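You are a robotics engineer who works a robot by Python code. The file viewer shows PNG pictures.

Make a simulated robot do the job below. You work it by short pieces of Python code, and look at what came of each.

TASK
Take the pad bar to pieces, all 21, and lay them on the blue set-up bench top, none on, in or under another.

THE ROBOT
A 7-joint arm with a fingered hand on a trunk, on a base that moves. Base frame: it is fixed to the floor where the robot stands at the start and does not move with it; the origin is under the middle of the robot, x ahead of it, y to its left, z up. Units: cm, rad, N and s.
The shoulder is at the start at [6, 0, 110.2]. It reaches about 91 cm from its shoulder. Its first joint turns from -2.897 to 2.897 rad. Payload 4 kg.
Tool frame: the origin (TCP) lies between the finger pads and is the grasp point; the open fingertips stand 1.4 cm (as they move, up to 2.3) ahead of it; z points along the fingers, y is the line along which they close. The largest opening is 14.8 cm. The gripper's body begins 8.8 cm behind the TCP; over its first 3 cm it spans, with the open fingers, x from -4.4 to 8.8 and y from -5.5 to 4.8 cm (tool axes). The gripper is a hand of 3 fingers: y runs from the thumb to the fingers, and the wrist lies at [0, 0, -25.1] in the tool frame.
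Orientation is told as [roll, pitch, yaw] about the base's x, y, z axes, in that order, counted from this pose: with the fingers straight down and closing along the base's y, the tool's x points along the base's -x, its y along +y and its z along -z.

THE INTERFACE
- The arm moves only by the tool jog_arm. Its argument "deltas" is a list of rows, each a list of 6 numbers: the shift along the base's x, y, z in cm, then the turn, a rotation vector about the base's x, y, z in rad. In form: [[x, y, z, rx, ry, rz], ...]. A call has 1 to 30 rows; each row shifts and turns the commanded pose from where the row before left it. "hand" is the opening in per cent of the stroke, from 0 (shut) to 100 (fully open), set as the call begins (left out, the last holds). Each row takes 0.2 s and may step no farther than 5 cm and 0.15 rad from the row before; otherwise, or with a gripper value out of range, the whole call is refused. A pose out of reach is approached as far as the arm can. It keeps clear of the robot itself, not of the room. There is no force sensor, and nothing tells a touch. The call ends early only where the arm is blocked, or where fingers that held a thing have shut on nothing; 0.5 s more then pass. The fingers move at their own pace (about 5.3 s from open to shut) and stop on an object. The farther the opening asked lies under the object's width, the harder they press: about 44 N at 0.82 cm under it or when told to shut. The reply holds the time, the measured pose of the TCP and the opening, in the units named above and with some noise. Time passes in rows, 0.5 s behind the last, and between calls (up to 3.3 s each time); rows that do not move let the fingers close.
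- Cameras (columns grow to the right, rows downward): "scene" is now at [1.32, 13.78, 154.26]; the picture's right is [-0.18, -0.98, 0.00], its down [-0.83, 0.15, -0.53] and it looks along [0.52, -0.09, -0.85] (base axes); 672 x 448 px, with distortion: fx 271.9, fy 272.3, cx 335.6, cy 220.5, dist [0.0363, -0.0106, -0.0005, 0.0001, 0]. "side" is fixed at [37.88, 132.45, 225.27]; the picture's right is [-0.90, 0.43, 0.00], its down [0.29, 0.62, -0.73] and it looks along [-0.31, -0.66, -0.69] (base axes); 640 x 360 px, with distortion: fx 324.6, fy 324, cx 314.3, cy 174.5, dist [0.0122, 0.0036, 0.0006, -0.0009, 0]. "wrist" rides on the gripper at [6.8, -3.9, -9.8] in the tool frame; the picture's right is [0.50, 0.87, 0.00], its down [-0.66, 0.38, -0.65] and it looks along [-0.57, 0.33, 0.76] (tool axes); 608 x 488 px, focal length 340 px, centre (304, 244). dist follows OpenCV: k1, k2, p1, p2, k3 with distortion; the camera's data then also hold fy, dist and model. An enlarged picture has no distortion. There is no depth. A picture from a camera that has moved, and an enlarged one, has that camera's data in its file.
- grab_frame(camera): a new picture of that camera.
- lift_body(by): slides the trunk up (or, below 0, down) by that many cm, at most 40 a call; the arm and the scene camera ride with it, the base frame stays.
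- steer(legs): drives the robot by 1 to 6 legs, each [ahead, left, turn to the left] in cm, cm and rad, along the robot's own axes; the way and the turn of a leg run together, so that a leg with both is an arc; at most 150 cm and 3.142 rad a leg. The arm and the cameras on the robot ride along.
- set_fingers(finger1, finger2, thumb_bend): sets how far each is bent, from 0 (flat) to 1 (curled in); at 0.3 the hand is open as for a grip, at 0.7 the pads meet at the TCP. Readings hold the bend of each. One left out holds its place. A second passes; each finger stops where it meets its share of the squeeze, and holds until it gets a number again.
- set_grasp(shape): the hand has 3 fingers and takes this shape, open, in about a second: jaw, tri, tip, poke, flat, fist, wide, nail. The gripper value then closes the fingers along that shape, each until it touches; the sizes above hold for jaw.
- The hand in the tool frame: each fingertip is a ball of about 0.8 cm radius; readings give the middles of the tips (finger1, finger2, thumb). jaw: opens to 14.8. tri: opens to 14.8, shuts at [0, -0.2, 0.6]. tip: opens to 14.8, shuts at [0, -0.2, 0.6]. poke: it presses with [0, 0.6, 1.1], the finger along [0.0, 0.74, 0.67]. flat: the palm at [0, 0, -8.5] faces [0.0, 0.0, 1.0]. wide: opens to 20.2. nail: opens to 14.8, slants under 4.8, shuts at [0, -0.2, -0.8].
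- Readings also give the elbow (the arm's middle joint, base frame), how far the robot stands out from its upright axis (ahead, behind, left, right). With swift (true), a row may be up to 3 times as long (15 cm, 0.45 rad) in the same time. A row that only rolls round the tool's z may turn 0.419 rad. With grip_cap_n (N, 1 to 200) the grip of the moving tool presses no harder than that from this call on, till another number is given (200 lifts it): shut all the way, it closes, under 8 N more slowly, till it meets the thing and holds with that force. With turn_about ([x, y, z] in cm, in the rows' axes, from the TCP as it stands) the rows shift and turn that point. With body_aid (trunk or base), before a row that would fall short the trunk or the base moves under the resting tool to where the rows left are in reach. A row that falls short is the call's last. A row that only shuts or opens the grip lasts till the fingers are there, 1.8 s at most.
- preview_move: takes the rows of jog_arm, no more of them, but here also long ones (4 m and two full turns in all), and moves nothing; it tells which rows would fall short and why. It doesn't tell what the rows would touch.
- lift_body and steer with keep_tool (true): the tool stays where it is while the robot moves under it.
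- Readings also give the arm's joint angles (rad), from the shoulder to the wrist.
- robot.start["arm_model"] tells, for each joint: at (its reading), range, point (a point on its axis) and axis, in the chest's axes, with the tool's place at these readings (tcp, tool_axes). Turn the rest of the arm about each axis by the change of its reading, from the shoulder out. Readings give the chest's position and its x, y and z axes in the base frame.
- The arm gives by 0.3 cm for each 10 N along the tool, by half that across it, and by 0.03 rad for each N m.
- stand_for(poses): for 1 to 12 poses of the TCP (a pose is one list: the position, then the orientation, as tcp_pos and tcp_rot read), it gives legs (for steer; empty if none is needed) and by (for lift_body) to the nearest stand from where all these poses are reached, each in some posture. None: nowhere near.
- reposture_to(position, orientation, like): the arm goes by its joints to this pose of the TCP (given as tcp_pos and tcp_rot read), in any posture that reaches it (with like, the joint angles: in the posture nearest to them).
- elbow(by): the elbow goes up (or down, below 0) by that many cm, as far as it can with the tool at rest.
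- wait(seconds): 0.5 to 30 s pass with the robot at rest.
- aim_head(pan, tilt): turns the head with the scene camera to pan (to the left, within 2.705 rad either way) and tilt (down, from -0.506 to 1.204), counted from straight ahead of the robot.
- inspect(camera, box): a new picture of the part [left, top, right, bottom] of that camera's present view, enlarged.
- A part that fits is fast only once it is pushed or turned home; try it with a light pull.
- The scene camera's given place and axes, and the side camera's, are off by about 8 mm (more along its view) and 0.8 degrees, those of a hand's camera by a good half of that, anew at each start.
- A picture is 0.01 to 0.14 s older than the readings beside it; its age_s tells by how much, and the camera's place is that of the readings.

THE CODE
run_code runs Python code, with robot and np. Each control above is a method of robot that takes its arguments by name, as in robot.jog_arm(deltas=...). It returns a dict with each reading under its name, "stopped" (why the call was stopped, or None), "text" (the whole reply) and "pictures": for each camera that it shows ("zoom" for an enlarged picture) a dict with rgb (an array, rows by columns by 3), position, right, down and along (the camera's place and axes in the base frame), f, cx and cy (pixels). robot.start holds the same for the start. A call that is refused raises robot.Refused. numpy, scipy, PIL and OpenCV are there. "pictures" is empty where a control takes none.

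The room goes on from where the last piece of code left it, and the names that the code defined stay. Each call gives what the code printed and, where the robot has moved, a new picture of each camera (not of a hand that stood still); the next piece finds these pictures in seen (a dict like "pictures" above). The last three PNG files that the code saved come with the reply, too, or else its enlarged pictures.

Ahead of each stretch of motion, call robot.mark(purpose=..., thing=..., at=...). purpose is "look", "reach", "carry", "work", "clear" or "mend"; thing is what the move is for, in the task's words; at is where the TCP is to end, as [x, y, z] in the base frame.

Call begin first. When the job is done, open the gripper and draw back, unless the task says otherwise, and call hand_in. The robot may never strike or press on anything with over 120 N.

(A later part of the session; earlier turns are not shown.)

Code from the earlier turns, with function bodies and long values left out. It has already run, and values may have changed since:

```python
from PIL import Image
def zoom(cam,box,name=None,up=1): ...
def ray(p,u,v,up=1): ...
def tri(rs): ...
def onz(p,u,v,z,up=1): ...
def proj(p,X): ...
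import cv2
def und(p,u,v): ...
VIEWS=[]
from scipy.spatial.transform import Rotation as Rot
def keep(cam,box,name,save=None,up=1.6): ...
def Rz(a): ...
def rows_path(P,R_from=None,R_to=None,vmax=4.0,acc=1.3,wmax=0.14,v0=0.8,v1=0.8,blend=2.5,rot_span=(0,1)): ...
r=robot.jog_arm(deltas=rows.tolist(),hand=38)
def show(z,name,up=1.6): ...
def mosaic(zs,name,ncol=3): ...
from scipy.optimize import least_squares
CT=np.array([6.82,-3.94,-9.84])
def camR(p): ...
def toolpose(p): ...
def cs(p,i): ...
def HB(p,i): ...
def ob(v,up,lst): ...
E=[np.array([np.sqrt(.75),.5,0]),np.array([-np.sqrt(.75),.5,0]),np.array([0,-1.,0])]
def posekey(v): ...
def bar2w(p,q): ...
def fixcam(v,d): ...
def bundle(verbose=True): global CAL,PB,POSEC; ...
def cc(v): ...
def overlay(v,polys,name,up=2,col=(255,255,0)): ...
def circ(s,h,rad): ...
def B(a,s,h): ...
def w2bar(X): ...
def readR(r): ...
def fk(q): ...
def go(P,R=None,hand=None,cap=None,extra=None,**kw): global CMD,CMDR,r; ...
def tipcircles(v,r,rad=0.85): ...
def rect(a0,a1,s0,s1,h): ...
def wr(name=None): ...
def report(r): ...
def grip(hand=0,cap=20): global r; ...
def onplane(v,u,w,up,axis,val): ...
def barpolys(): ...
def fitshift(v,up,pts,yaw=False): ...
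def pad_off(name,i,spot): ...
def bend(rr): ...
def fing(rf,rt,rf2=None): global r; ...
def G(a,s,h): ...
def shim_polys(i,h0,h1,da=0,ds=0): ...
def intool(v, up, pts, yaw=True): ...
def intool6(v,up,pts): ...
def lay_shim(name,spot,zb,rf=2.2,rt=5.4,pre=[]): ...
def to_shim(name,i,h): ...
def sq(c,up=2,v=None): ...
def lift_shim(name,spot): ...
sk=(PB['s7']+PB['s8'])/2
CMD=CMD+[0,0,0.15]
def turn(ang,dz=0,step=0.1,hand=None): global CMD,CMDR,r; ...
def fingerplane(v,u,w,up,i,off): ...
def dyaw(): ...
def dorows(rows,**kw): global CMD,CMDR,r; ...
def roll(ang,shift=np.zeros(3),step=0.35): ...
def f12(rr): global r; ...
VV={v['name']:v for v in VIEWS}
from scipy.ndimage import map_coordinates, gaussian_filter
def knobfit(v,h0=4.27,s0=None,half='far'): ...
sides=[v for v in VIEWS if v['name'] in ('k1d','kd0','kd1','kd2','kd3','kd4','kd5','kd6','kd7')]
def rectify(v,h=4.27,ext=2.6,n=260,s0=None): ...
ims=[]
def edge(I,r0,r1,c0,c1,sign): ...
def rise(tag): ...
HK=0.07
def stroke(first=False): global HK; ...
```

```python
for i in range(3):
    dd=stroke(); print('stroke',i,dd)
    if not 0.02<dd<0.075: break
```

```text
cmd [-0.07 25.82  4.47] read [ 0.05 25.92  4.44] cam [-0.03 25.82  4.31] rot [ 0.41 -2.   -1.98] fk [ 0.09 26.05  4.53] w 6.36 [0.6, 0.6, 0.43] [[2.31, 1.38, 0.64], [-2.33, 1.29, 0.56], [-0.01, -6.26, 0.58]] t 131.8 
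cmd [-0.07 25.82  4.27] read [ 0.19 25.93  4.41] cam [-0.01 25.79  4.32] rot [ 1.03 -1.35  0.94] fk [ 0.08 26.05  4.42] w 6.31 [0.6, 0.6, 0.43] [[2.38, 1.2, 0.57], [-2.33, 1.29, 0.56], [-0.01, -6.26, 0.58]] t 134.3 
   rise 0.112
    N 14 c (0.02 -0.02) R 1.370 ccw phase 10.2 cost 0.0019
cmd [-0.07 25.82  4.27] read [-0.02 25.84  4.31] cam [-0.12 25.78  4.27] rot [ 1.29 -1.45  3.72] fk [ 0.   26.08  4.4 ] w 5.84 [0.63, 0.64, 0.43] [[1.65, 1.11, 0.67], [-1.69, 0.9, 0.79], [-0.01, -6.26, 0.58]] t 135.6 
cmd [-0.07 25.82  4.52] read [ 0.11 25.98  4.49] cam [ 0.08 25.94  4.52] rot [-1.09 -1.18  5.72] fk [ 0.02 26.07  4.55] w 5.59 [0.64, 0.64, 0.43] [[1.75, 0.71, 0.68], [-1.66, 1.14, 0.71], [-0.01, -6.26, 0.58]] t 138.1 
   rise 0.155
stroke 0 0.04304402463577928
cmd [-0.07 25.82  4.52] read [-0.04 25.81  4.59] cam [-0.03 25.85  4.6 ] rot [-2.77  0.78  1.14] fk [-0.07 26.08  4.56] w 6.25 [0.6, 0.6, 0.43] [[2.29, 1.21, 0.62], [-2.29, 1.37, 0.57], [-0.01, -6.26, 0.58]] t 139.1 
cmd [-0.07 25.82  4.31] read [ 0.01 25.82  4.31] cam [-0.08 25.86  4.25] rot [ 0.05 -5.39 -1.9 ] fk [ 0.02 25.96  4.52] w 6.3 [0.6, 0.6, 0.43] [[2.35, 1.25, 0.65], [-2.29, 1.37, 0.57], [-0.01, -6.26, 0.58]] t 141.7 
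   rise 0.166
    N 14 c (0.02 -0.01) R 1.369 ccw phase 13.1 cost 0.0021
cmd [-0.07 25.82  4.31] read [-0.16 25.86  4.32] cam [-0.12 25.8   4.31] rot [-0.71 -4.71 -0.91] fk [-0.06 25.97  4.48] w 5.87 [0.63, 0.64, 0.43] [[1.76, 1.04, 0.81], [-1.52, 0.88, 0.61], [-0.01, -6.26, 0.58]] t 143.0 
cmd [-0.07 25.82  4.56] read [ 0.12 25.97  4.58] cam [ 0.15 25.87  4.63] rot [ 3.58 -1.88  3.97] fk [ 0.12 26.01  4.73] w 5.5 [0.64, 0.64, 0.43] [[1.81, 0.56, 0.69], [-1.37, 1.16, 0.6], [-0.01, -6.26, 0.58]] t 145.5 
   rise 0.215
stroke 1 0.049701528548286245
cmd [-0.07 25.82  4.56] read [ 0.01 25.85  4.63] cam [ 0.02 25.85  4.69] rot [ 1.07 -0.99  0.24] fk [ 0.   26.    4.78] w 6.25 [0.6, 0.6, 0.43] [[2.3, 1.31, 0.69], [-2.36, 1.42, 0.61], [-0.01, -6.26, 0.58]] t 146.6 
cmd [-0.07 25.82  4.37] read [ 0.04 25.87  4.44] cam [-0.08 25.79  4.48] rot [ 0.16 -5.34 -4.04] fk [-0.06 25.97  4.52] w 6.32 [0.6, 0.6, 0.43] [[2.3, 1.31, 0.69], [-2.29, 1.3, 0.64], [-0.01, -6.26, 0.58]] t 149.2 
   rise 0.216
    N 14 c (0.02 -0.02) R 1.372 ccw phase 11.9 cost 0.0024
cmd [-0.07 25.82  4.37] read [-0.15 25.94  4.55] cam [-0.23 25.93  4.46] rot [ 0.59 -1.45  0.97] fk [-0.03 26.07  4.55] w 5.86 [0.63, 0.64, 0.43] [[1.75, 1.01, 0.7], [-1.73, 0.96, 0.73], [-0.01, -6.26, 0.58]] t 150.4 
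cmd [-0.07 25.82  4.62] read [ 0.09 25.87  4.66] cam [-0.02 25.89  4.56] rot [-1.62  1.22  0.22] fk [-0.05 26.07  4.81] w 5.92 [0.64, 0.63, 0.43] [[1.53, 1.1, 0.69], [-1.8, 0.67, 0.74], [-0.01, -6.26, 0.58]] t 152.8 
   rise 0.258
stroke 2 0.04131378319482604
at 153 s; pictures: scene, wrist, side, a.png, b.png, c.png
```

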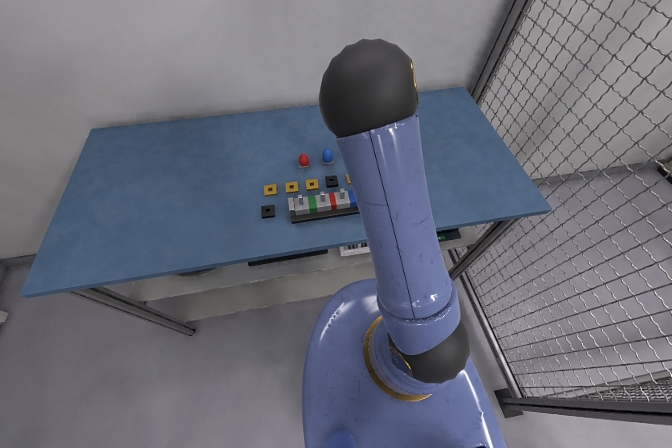

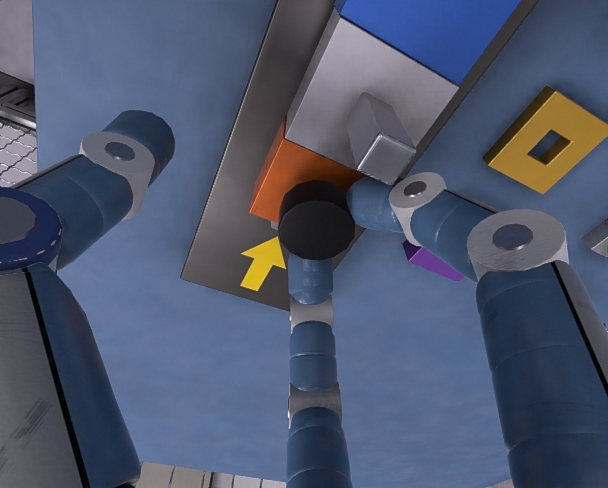

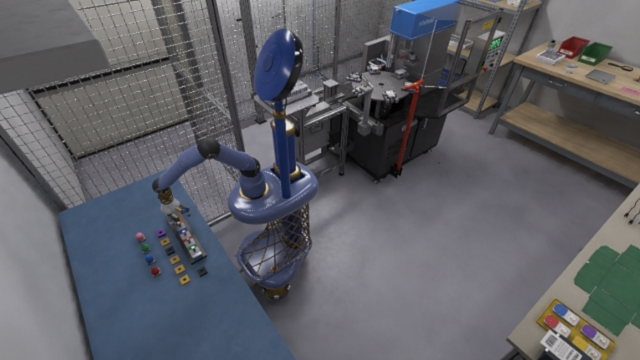

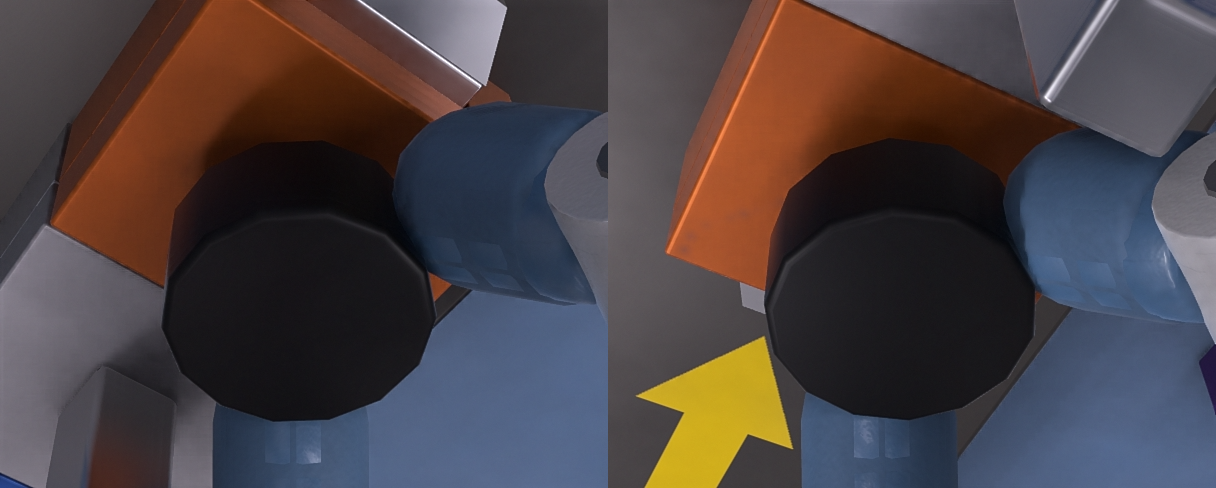

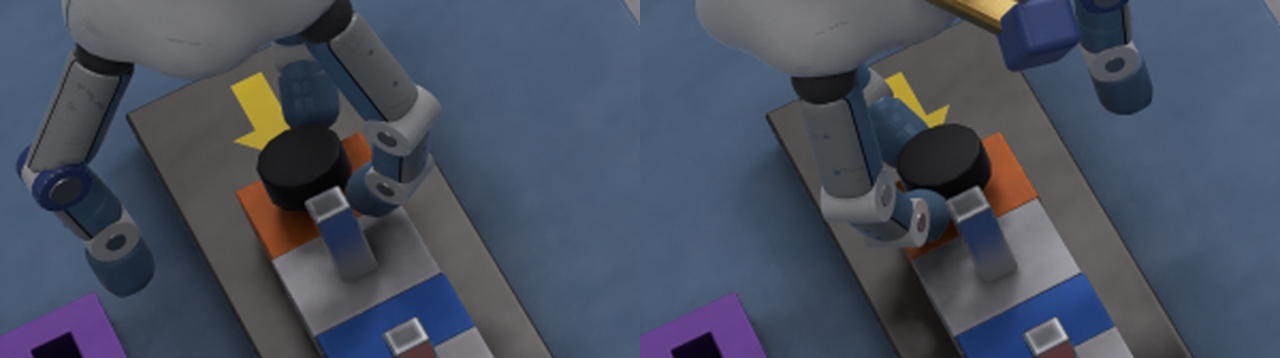

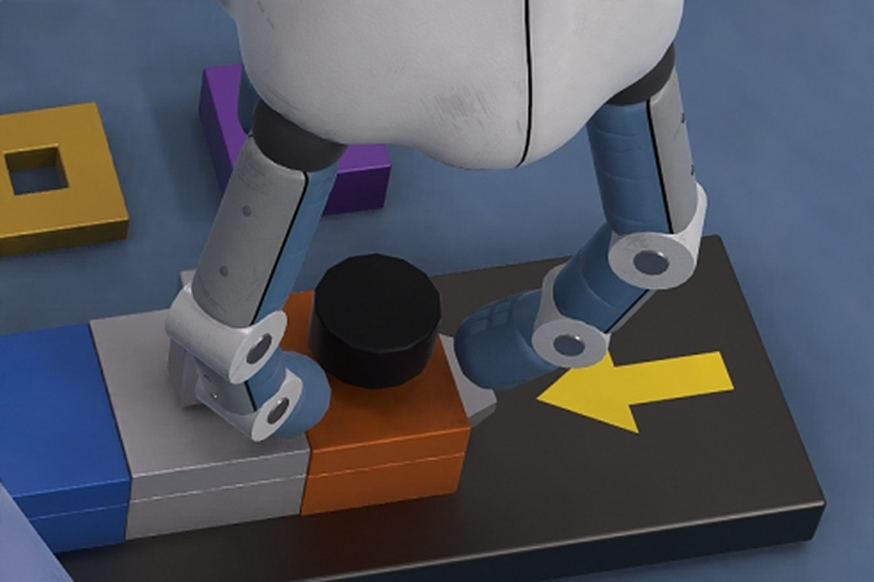

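```python
import io,contextlib
def quiet_stroke():
    f=io.StringIO()
    with contextlib.redirect_stdout(f): dd=stroke()
    print([l.strip() for l in f.getvalue().split('\n') if l.startswith('  ')], r['fingertips'][:2]); return dd
for i in range(4):
    dd=quiet_stroke(); print('stroke',i,dd)
    if not 0.02<dd<0.075: break
```

```text
['rise 0.253', 'N 14 c (0.02 -0.01) R 1.369 ccw phase 18.6 cost 0.0027', 'rise 0.292'] [[1.44, 1.07, 0.69], [-1.8, 0.84, 0.68]]
stroke 0 0.03902521558217442
['rise 0.290', 'N 14 c (0.03 -0.02) R 1.370 ccw phase 25.5 cost 0.0030', 'rise 0.340'] [[1.47, 1.11, 0.6], [-1.76, 0.73, 0.57]]
stroke 1 0.049846905358486904
['rise 0.337', 'N 14 c (0.03 -0.01) R 1.370 ccw phase 2.5 cost 0.0027', 'rise 0.384'] [[1.51, 1.09, 0.55], [-1.62, 0.79, 0.75]]
stroke 2 0.04664071580017248
['rise 0.385', 'N 14 c (0.03 -0.01) R 1.371 ccw phase 4.7 cost 0.0028', 'rise 0.425'] [[1.0, 0.87, 0.36], [-1.78, 1.1, 0.75]]
stroke 3 0.03998413306276172
at 181 s; pictures: scene, wrist, side, a.png, b.png, c.png
```

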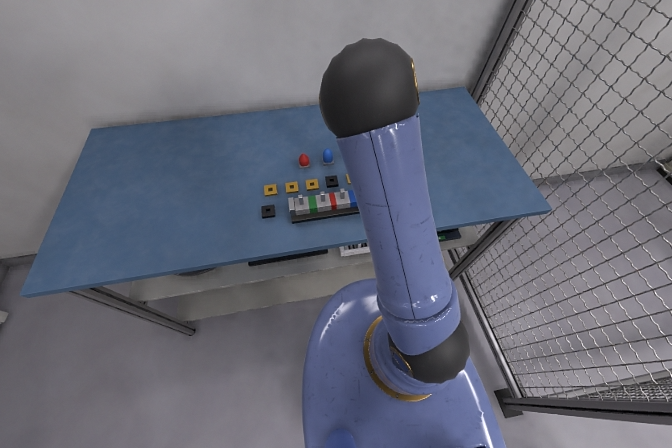

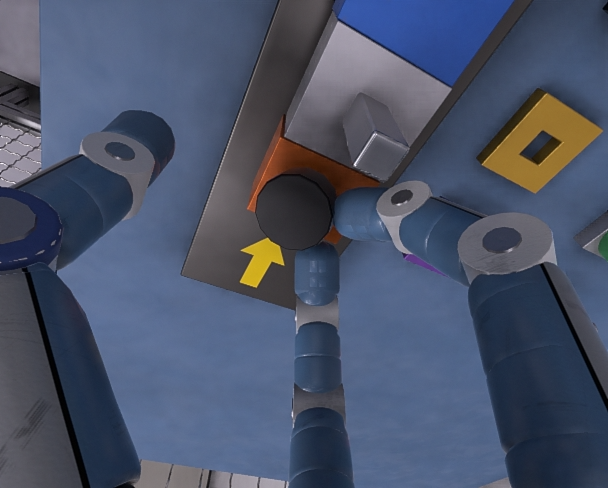

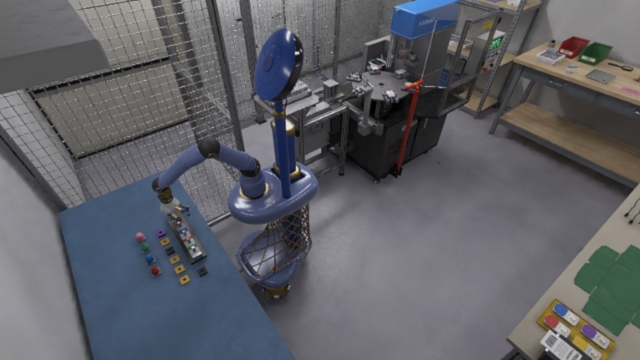

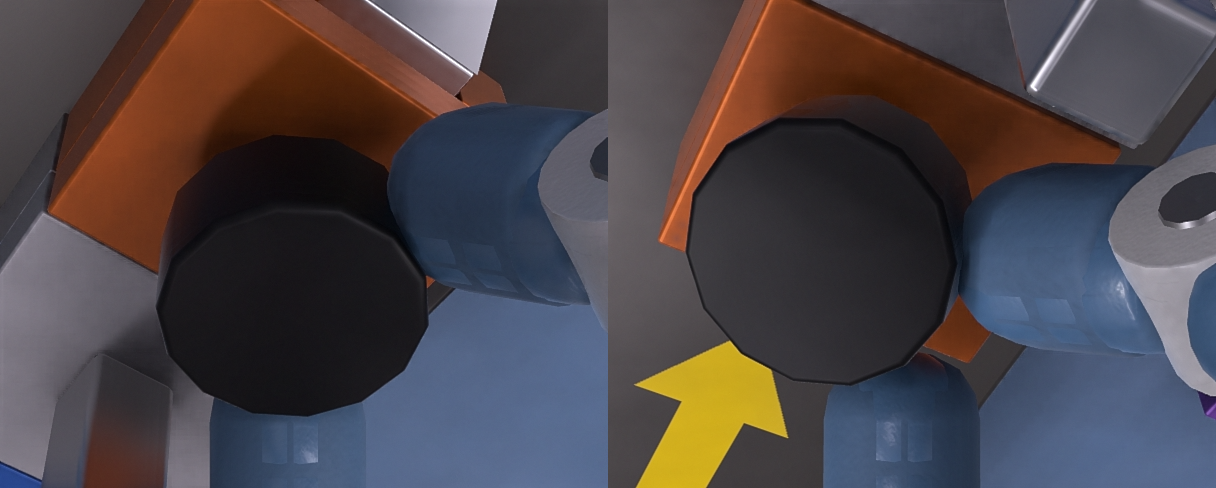

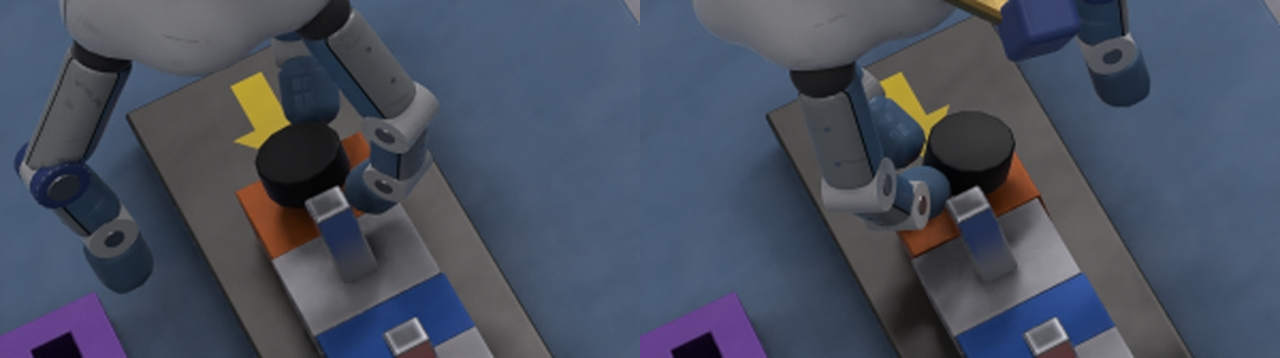

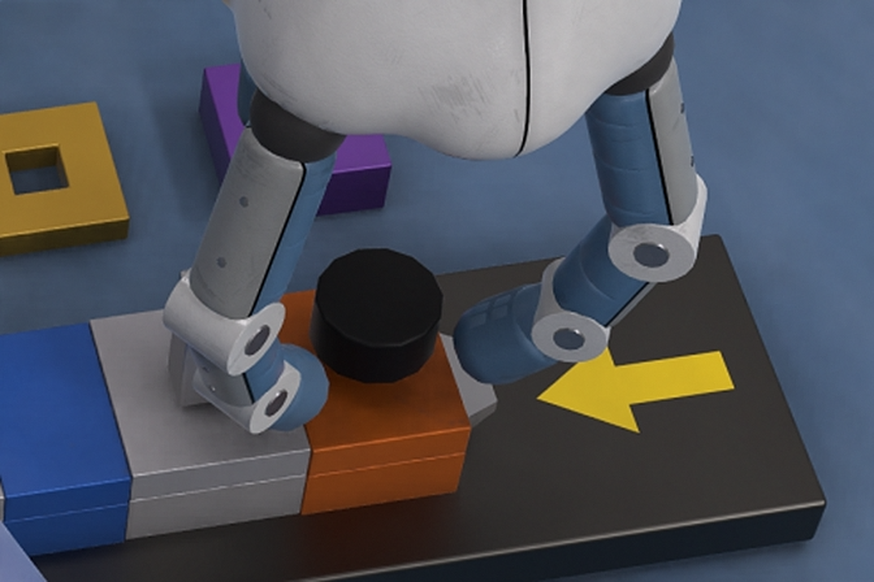

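```python
kw=keep('wrist',[235,150,375,262],'kfree','a.png',2)
kd=keep('side',[169,212,187,224],'kfreed','b.png',2)
print(r['text']); print(kd['f'],kd['rgb'].shape)
im=Image.fromarray(kd['rgb']).crop((220,90,420,270)).resize((1000,900),Image.LANCZOS); im=Image.fromarray((255*(np.array(im)/255.)**0.6).astype(np.uint8)); im.save('c.png')
```

```text
clock: 180.9
tcp_pos: [56.42, 5.5, 92.68]
tcp_rot: [-0.002, -0.002, -1.439]
gripper_width: 5.59
shape: fingers
bend: [0.68, 0.63, 0.43]
fingertips: [[1.0, 0.87, 0.36], [-1.78, 1.1, 0.75], [-0.01, -6.26, 0.58]]
joint angles: [-0.45, 0.567, -0.75, 1.937, 0.517, 0.838, -0.506]
elbow: [31.76, 13.14, 136.98]
joints allow a turn about the tool's z of: [4.014, -3.84]
trunk travel left (down, up): [-53.7, 5.3]
robot x, y, heading: [7.76, 1.92, 0.201]
stands out: [54.0, 34.6, 32.6, 29.5]
chest position: [7.95, 1.75, 110.08]
chest axes: [[0.9789, 0.2045, -0.0002], [-0.2045, 0.9789, -0.0002], [0.0002, 0.0003, 1.0]]
head pan, tilt: [-0.176, 1.012]
4983.3 (358, 640, 3)
at 181 s; pictures: a.png, b.png, c.png
```

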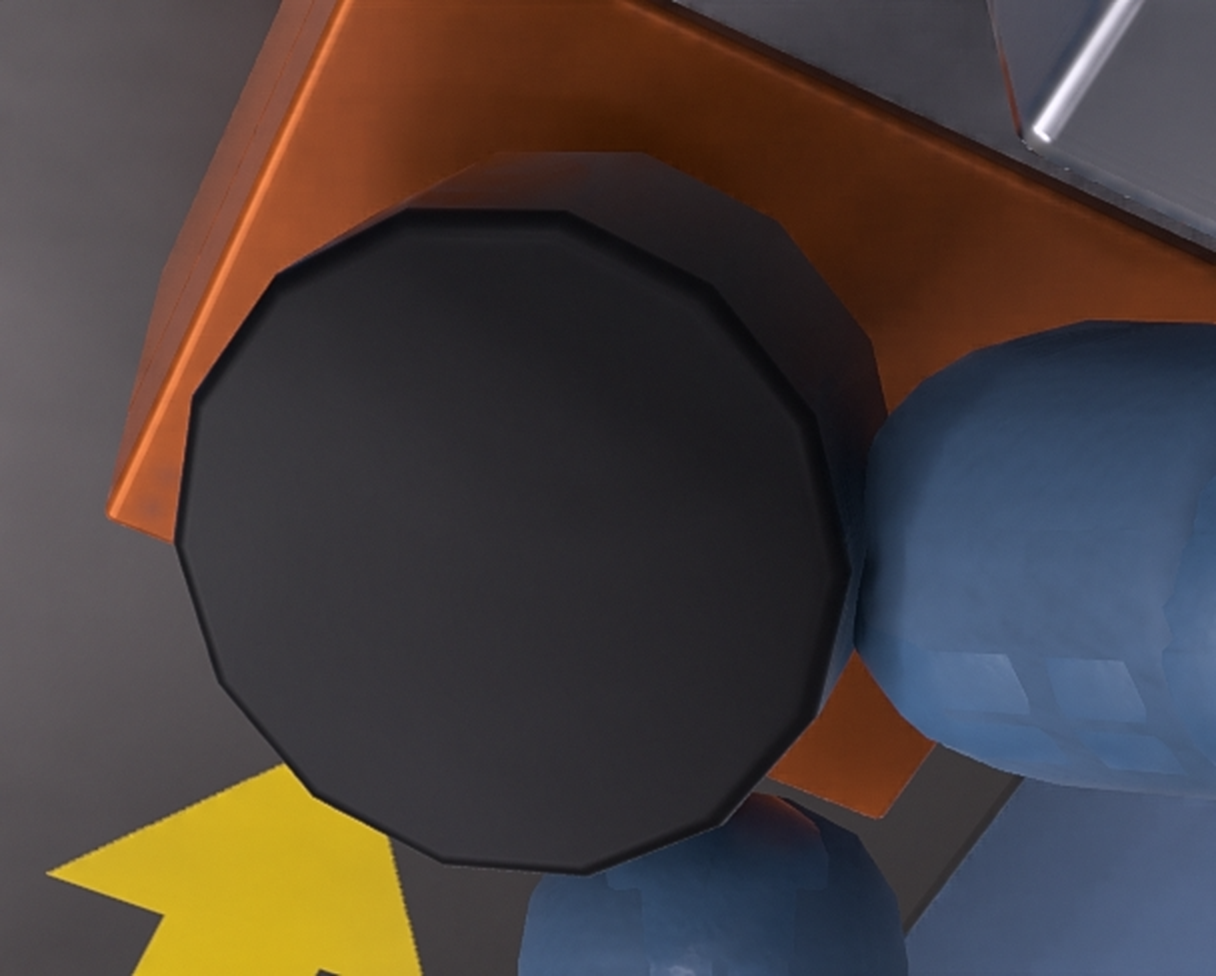

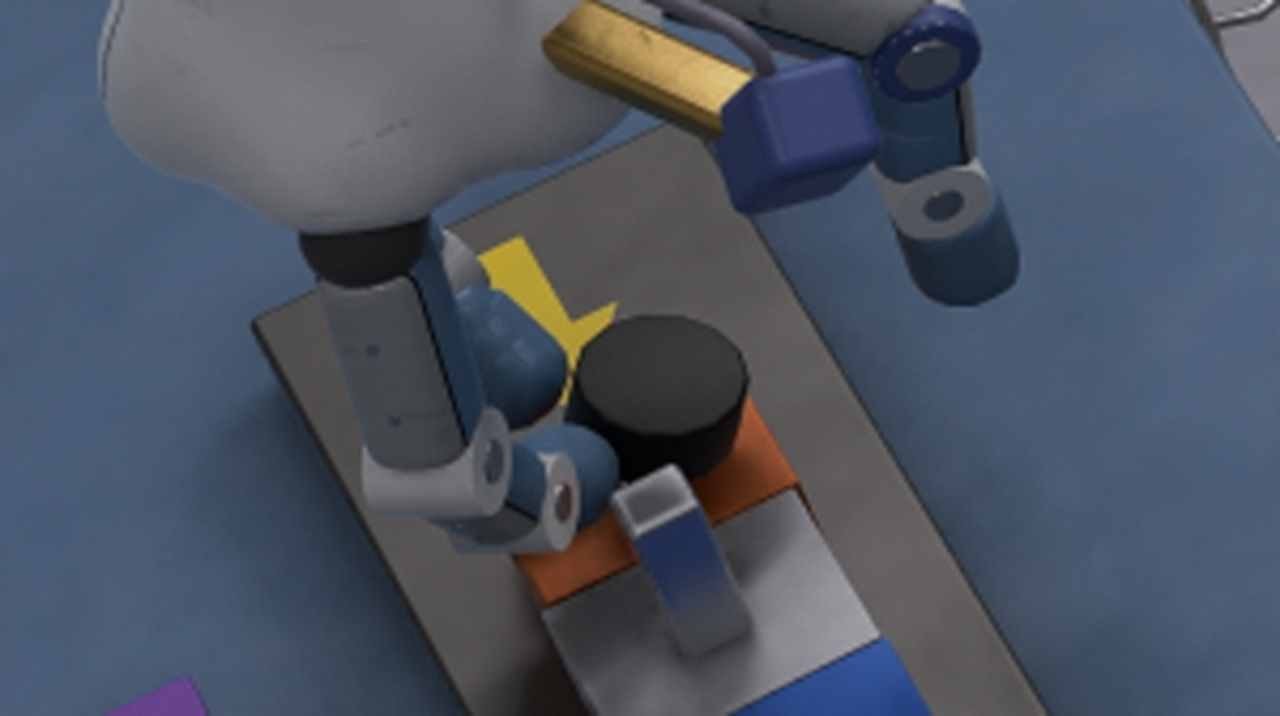

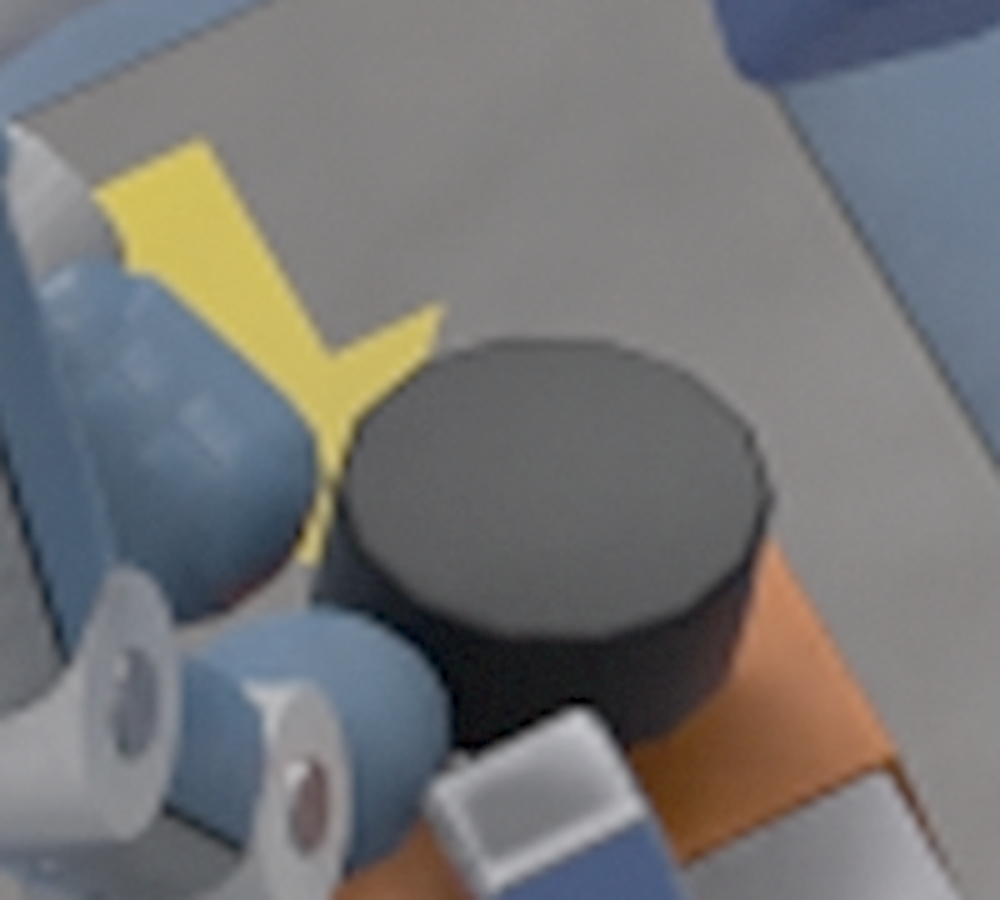

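```python
def knobpose(v,up,top,bot=()):
    c=fixcam(v,CAL['wrist']); t,R=toolpose(v)
    Q=[];U=[]
    for k,u in top: Q.append([1.37*np.cos(k*2*np.pi/14),1.37*np.sin(k*2*np.pi/14),0]);U.append(u)
    for k,u in bot: Q.append([1.37*np.cos(k*2*np.pi/14),1.37*np.sin(k*2*np.pi/14),1.35]);U.append(u)
    Q=np.array(Q);U=(np.array(U,float)+.5)/up-.5; best=None
    for a0 in np.linspace(-3,3,7):
        s=least_squares(lambda x:(proj(c,t+(Rot.from_rotvec(x[3:]).apply(Q)+x[:3])@R.T)-U).ravel(),[0,0,0,0,0,a0])
        if best is None or s.cost<best.cost: best=s
    x=best.x; ax=Rot.from_rotvec(x[3:]).apply([0,0,1]); print('top centre',x[:3],'axis',ax,'err',np.abs(best.fun).max()); return x[:3],ax
top=list(enumerate([(407,208),(568,210),(718,285),(820,418),(851,573),(818,718),(725,825),(590,875),(443,864),(311,796),(218,684),(174,542),(191,401),(275,274)]))
ck,ak=knobpose(kw,2,top,[(0,(502,153)),(1,(642,152)),(2,(780,220)),(3,(872,342))])
t,R=toolpose(kw)
print('tcp',w2bar(t),w2bar(r['tcp_pos']),w2bar(CMD))
for d in (0,0.7,1.35,2.3,2.7,3.2): print(d,ck+ak*d,w2bar(t+R@(ck+ak*d)))
```

```text
top centre [ 0.16 -1.15  0.19] axis [-0.15  0.35  0.92] err 2.684315220728365
tcp [ 0.02 25.74  5.02] [ 0.02 25.78  5.05] [-0.07 25.82  4.78]
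0 [ 0.16 -1.15  0.19] [-1.11 25.49  4.83]
0.7 [ 0.06 -0.9   0.84] [-0.87 25.61  4.18]
1.35 [-0.04 -0.67  1.44] [-0.65 25.73  3.58]
2.3 [-0.19 -0.34  2.32] [-0.33 25.9   2.7 ]
2.7 [-0.25 -0.2   2.68] [-0.2  25.97  2.33]
3.2 [-0.33 -0.02  3.15] [-0.03 26.06  1.87]
at 181 s; pictures: none, as the robot has not moved
```

```python
CMD=CMD+[0,0,0.2]
robot.mark(purpose='reach',thing='black knob screw',at=(CMD+[0,0,-0.45]).tolist())
r=robot.set_fingers(thumb_bend=bend(3.15)); report(r)
a=keep('wrist',[220,130,400,280],'k20')
dorows([[0,0,-0.12,0,0,-0.03]]*4+[[0]*6],hand=17)
b=keep('wrist',[220,130,400,280],'k21','a.png',2); show(a,'c.png',1)
kd=keep('side',[169,212,187,224],'kfreed','b.png',1.5)
```

```text
cmd [-0.07 25.82  4.98] read [ 0.08 26.01  4.98] cam [ 0.04 25.81  5.04] rot [ 2.6   2.85 -2.25] fk [ 0.04 25.95  5.16] w 2.73 [0.68, 0.65, 0.57] [[1.0, 0.87, 0.36], [-1.46, 0.91, 0.65], [0.03, -3.25, 0.55]] t 181.9 
cmd [-0.07 25.82  4.5 ] read [ 0.22 25.99  4.58] cam [ 0.09 25.89  4.61] rot [ 2.15 -2.4   1.43] fk [ 0.05 26.03  4.71] w 3.13 [0.67, 0.68, 0.58] [[1.08, 0.92, 0.4], [-1.24, 0.72, 0.42], [-0.04, -2.71, 0.49]] t 183.4
at 183 s; pictures: scene, wrist, side, a.png, c.png, b.png
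```

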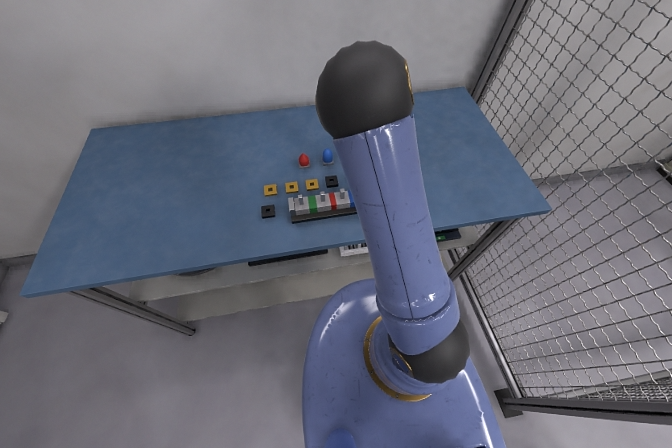

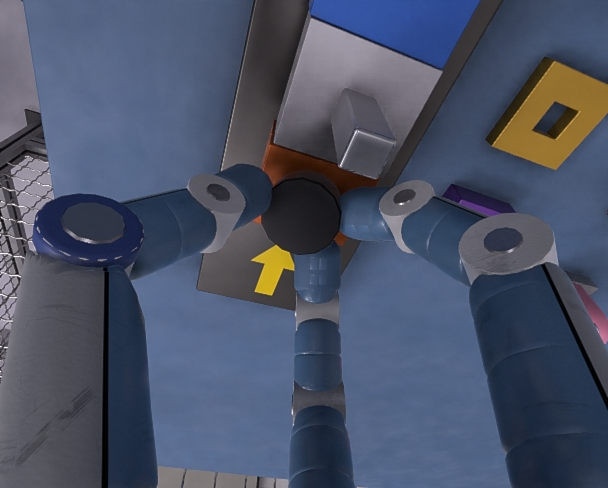

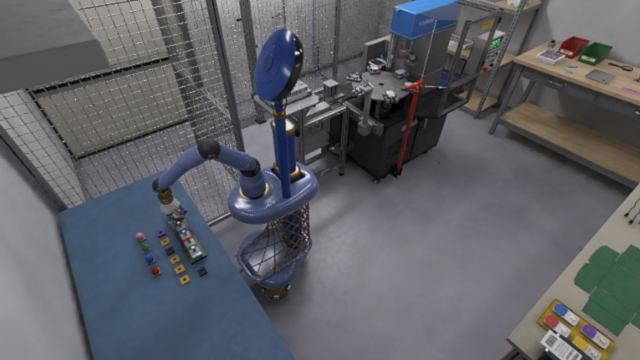

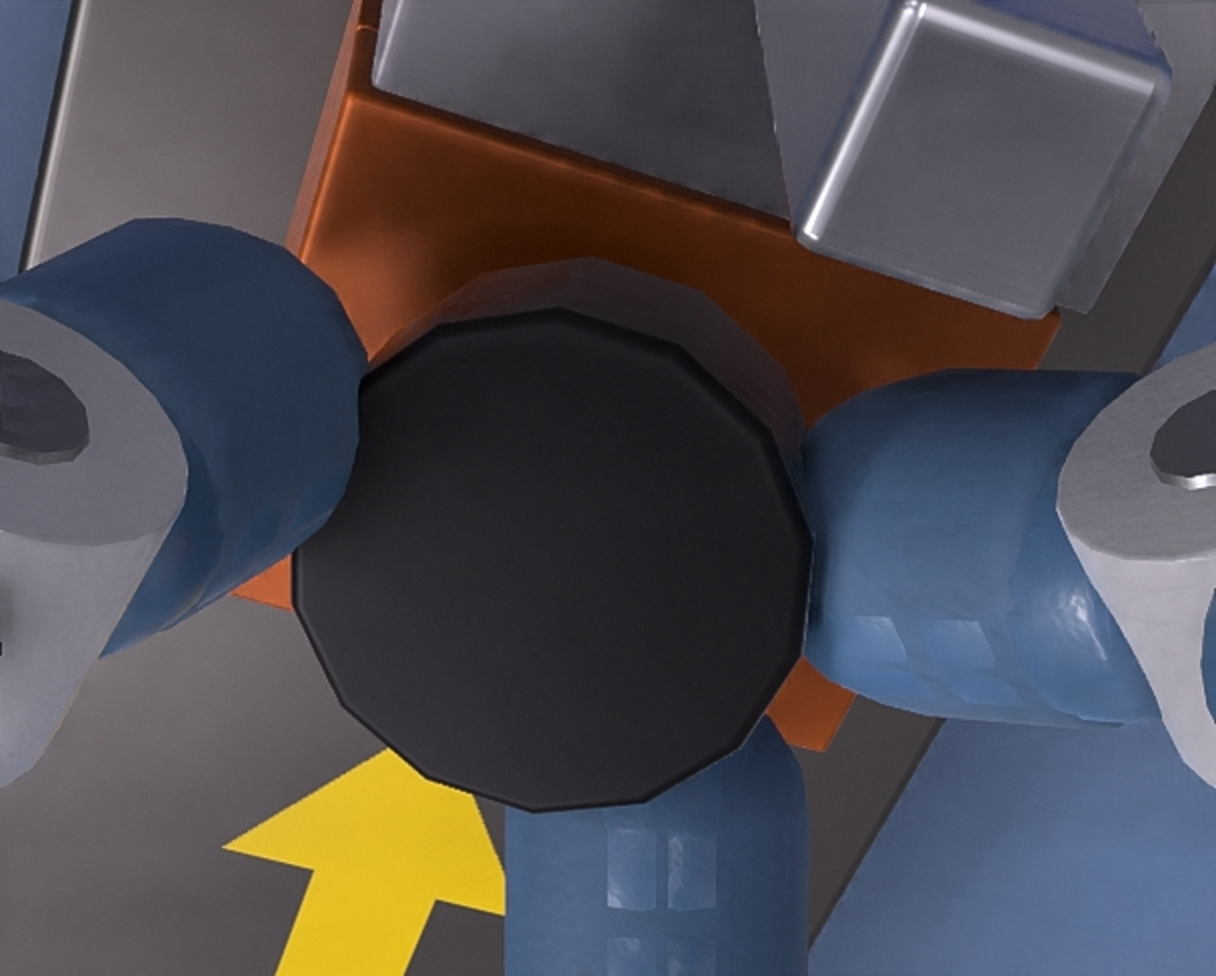

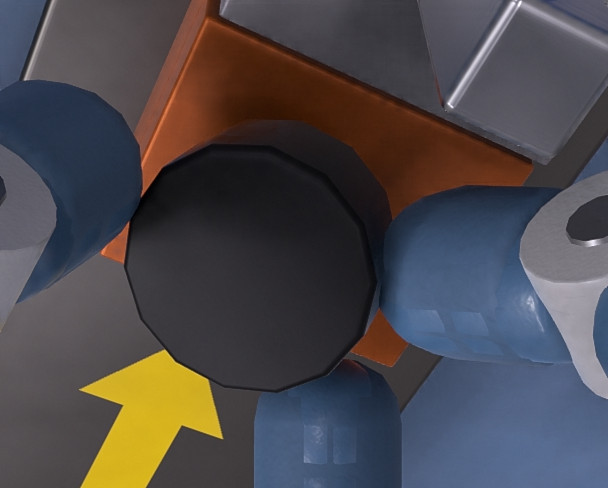

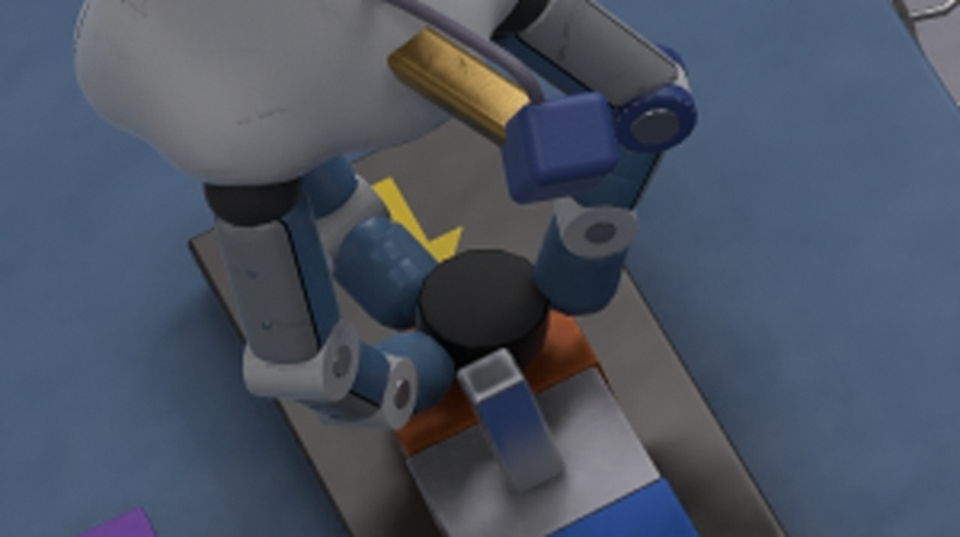

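```python
top=[(0,(440,322)),(1,(560,307)),(2,(682,345)),(3,(775,432)),(4,(812,540)),(5,(800,655)),(6,(738,750)),(7,(646,803)),(8,(536,812)),(9,(424,778)),(10,(338,706)),(11,(291,604))]
ck,ak=knobpose(b,2,top,[(0,(482,272)),(1,(592,257)),(2,(703,290))])
t,R=toolpose(b)
for d in (0,0.7,1.35,2.3,2.7,3.2): print(d,ck+ak*d,w2bar(t+R@(ck+ak*d)))
for q in r['fingertips']:
    d=np.array(q)-ck; print('along %.2f radial %.2f'%(d@ak,np.linalg.norm(np.cross(d,ak))))
print([onplane(b,*q,2,2,2.41) for q in [(350,93),(1060,314),(823,751),(229,593),(374,86)]])
```

```text
top centre [ 0.28 -0.92 -0.03] axis [-0.2   0.26  0.95] err 1.8627764535833649
0 [ 0.28 -0.92 -0.03] [-0.75 25.44  4.64]
0.7 [ 0.14 -0.74  0.63] [-0.6  25.61  3.98]
1.35 [ 0.01 -0.57  1.25] [-0.46 25.77  3.36]
2.3 [-0.18 -0.33  2.15] [-0.26 26.    2.47]
2.7 [-0.26 -0.22  2.53] [-0.17 26.1   2.09]
3.2 [-0.35 -0.09  3.  ] [-0.07 26.22  1.61]
along 0.72 radial 1.92
along 1.15 radial 1.97
along 0.09 radial 1.89
[array([-2.28, 24.29,  2.41]), array([ 1.99, 24.26,  2.41]), array([ 2.01, 27.8 ,  2.41]), array([-2.13, 27.8 ,  2.41]), array([-2.17, 24.2 ,  2.41])]
at 183 s; pictures: none, as the robot has not moved
```

```python
robot.mark(purpose='work',thing='black knob screw',at=(CMD+[0,0,4]).tolist())
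up=-(R@ak)
go([CMD+up*1.2,CMD+up*1.2+[0,0,2.8]],vmax=1.0,v0=0.2,acc=0.3,blend=0.5)
b=keep('wrist',[220,130,400,280],'k22','a.png',2)
kd=keep('side',[168,208,188,226],'k22d','b.png',2)
```

```text
cmd [-0.33 25.52  8.44] read [-0.23 25.54  8.51] cam [-0.29 25.39  8.49] rot [3.48 1.18 2.92] fk [-0.28 25.73  8.48] w 3.06 [0.71, 0.7, 0.58] [[0.57, 0.7, 0.23], [-0.9, 0.76, 0.31], [-0.02, -2.94, 0.62]] t 185.6
at 186 s; pictures: scene, wrist, side, a.png, b.png
```

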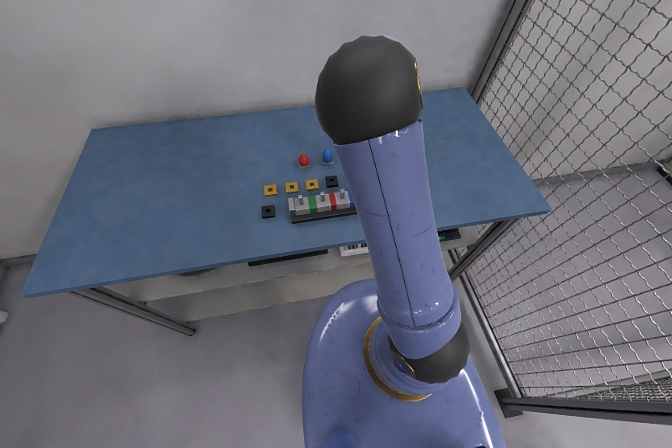

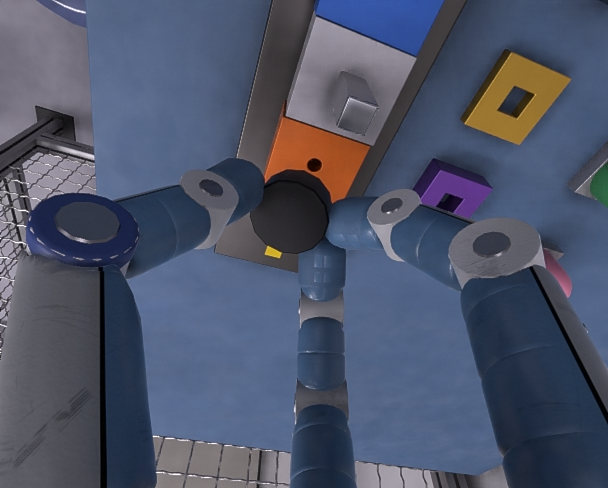

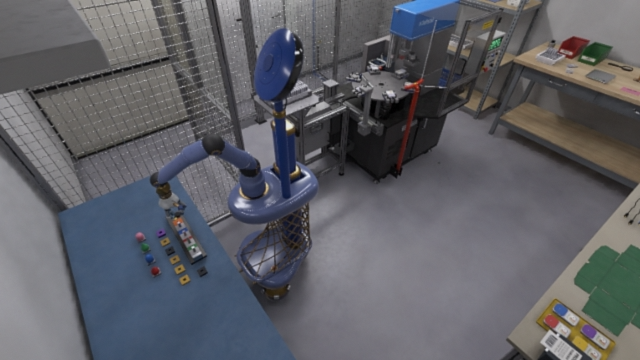

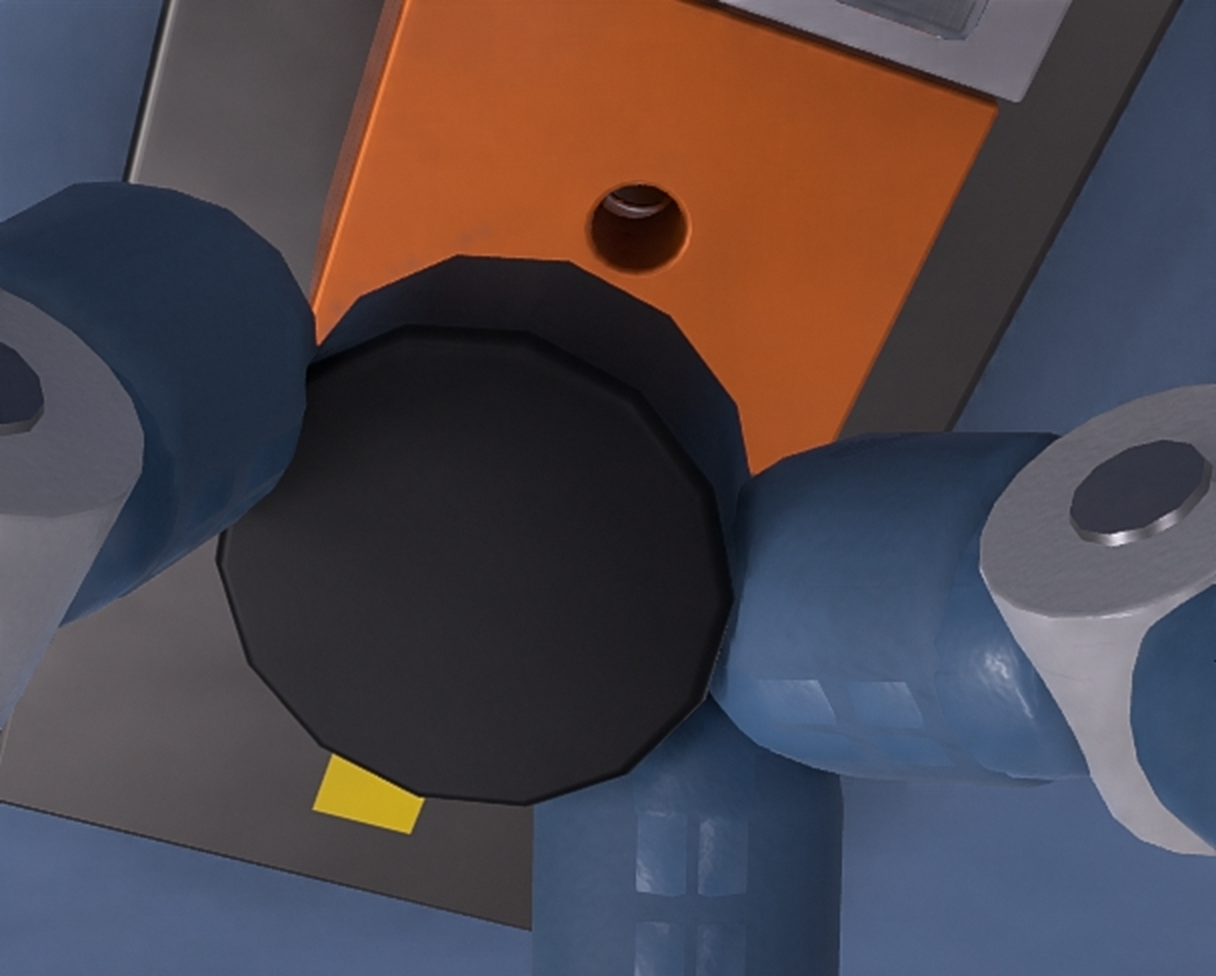

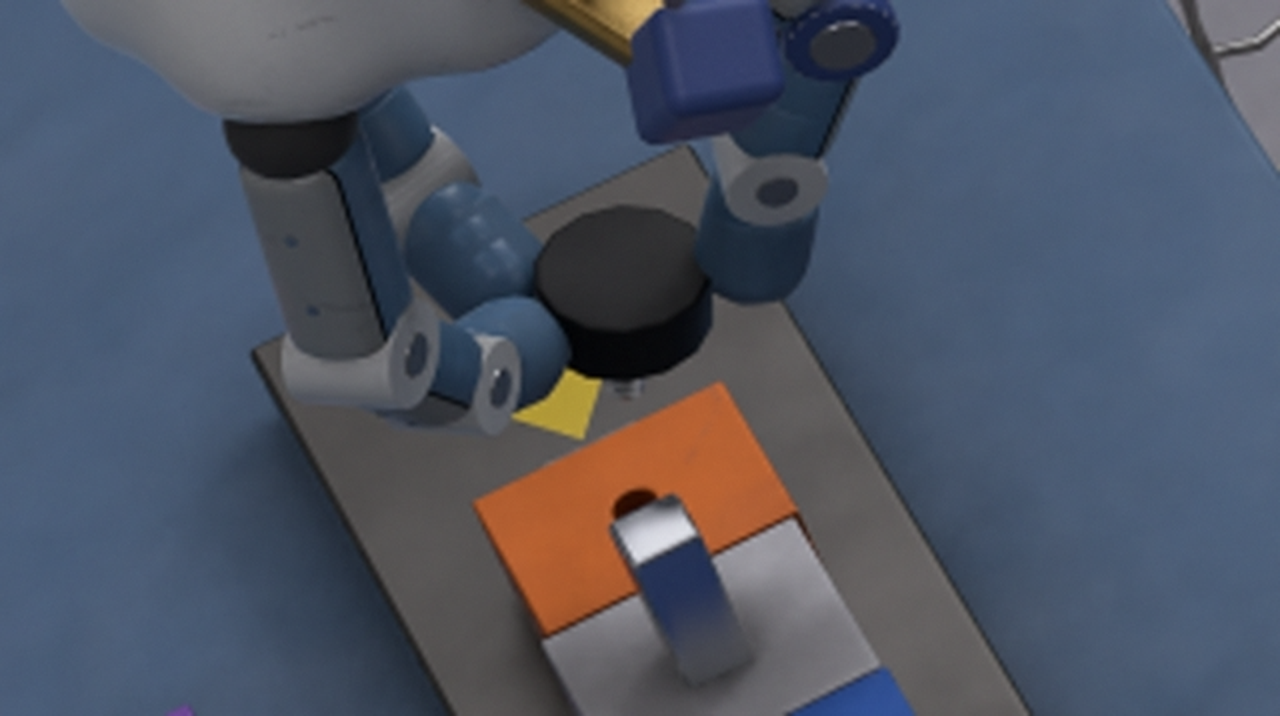

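```python
top=[(0,(408,324)),(1,(530,332)),(2,(640,392)),(3,(712,487)),(4,(734,597)),(5,(706,700)),(6,(630,773)),(7,(526,805)),(8,(415,796)),(9,(316,746)),(10,(245,663)),(11,(215,558))]
ck,ak=knobpose(b,2,top,[(0,(460,254)),(1,(568,260)),(2,(669,315)),(3,(738,405))])
t,R=toolpose(b)
for d in (0,1.35,2.9,3.15,3.4): print(d,(proj(cc(kd),t+R@(ck+ak*d))+.5)*2-.5)
for q in r['fingertips']:
    d=np.array(q)-ck; print('along %.2f radial %.2f'%(d@ak,np.linalg.norm(np.cross(d,ak))))
def lows(dn):
    disc=lambda c,rad:c@dn+rad*np.linalg.norm(np.cross(ak,dn))
    tips=[np.array(q)@dn+0.85 for q in r['fingertips']]
    op=(E[2]*3.5+[0,0,.6])@dn+.85
    kn=max((E[2]*6+[0,0,-4.2])@dn+1.4,(E[2]*4.4+[0,0,-1.5])@dn+1.1,(E[1]*4.8+[0,0,-4])@dn+1.3)
    return disc(ck+ak*1.35,1.37),disc(ck+ak*3.15,.28),max(tips),op,kn
for tilt in (25,35,45):
    for az in (-60,-90,-110,-130,-150):
        dn=np.array([np.sin(np.radians(tilt))*np.cos(np.radians(az)),np.sin(np.radians(tilt))*np.sin(np.radians(az)),np.cos(np.radians(tilt))])
        print(tilt,az,'screw tilt %.0f'%np.degrees(np.arccos(ak@dn)),'rim,tip,fingers,open thumb,knuckle',np.array(lows(dn)))
    for az in (-30,0,20):
        dn=np.array([np.sin(np.radians(tilt))*np.cos(np.radians(az)),np.sin(np.radians(tilt))*np.sin(np.radians(az)),np.cos(np.radians(tilt))])
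        print(tilt,az,'screw tilt %.0f'%np.degrees(np.arccos(ak@dn)),np.array(lows(dn)),'cam %.1f'%(CT@dn+2.5))
```

```text
top centre [-0.03 -1.2   0.09] axis [-0.13  0.24  0.96] err 2.133322372085672
0 [632.43 272.47]
1.35 [633.36 321.82]
2.9 [634.41 377.84]
3.15 [634.58 386.81]
3.4 [634.75 395.76]
along 0.51 radial 1.93
along 0.79 radial 2.00
along 0.08 radial 1.82
25 -60 screw tilt 41 rim,tip,fingers,open thumb,knuckle [2.44 3.09 2.48 2.67 1.35]
25 -90 screw tilt 40 rim,tip,fingers,open thumb,knuckle [2.51 3.2  2.65 2.87 1.6 ]
25 -110 screw tilt 37 rim,tip,fingers,open thumb,knuckle [2.47 3.24 2.58 2.78 1.49]
25 -130 screw tilt 34 rim,tip,fingers,open thumb,knuckle [2.37 3.25 2.37 2.53 1.17]
25 -150 screw tilt 30 rim,tip,fingers,open thumb,knuckle [2.2  3.22 2.04 2.13 0.67]
25 -30 screw tilt 39 [2.24 2.95 2.03 2.13 0.67] cam -3.1
25 0 screw tilt 35 [ 1.97  2.82  1.4   1.39 -0.26] cam -3.5
25 20 screw tilt 31 [ 1.77  2.75  1.39  0.89 -0.9 ] cam -4.3
35 -60 screw tilt 51 rim,tip,fingers,open thumb,knuckle [2.58 2.87 2.81 3.08 2.06]
35 -90 screw tilt 49 rim,tip,fingers,open thumb,knuckle [2.68 3.02 3.04 3.35 2.4 ]
35 -110 screw tilt 47 rim,tip,fingers,open thumb,knuckle [2.65 3.08 2.95 3.23 2.24]
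35 -130 screw tilt 43 rim,tip,fingers,open thumb,knuckle [2.54 3.1  2.66 2.88 1.8 ]
35 -150 screw tilt 39 rim,tip,fingers,open thumb,knuckle [2.34 3.07 2.21 2.35 1.13]
35 -30 screw tilt 49 [2.33 2.69 2.19 2.35 1.13] cam -1.0
35 0 screw tilt 44 [ 1.99  2.51  1.37  1.34 -0.13] cam -1.6
35 20 screw tilt 40 [ 1.74  2.43  1.48  0.65 -0.99] cam -2.7
45 -60 screw tilt 61 rim,tip,fingers,open thumb,knuckle [2.65 2.57 3.08 3.42 2.73]
45 -90 screw tilt 59 rim,tip,fingers,open thumb,knuckle [2.78 2.76 3.37 3.75 3.15]
45 -110 screw tilt 57 rim,tip,fingers,open thumb,knuckle [2.76 2.84 3.25 3.6  2.96]
45 -130 screw tilt 53 rim,tip,fingers,open thumb,knuckle [2.64 2.86 2.89 3.17 2.42]
45 -150 screw tilt 48 rim,tip,fingers,open thumb,knuckle [2.43 2.83 2.34 2.51 1.59]
45 -30 screw tilt 59 [2.35 2.35 2.32 2.51 1.59] cam 1.1
45 0 screw tilt 54 [1.95 2.14 1.42 1.27 0.04] cam 0.4
45 20 screw tilt 49 [ 1.68  2.04  1.56  0.43 -1.02] cam -0.9
at 186 s; pictures: none, as the robot has not moved
```

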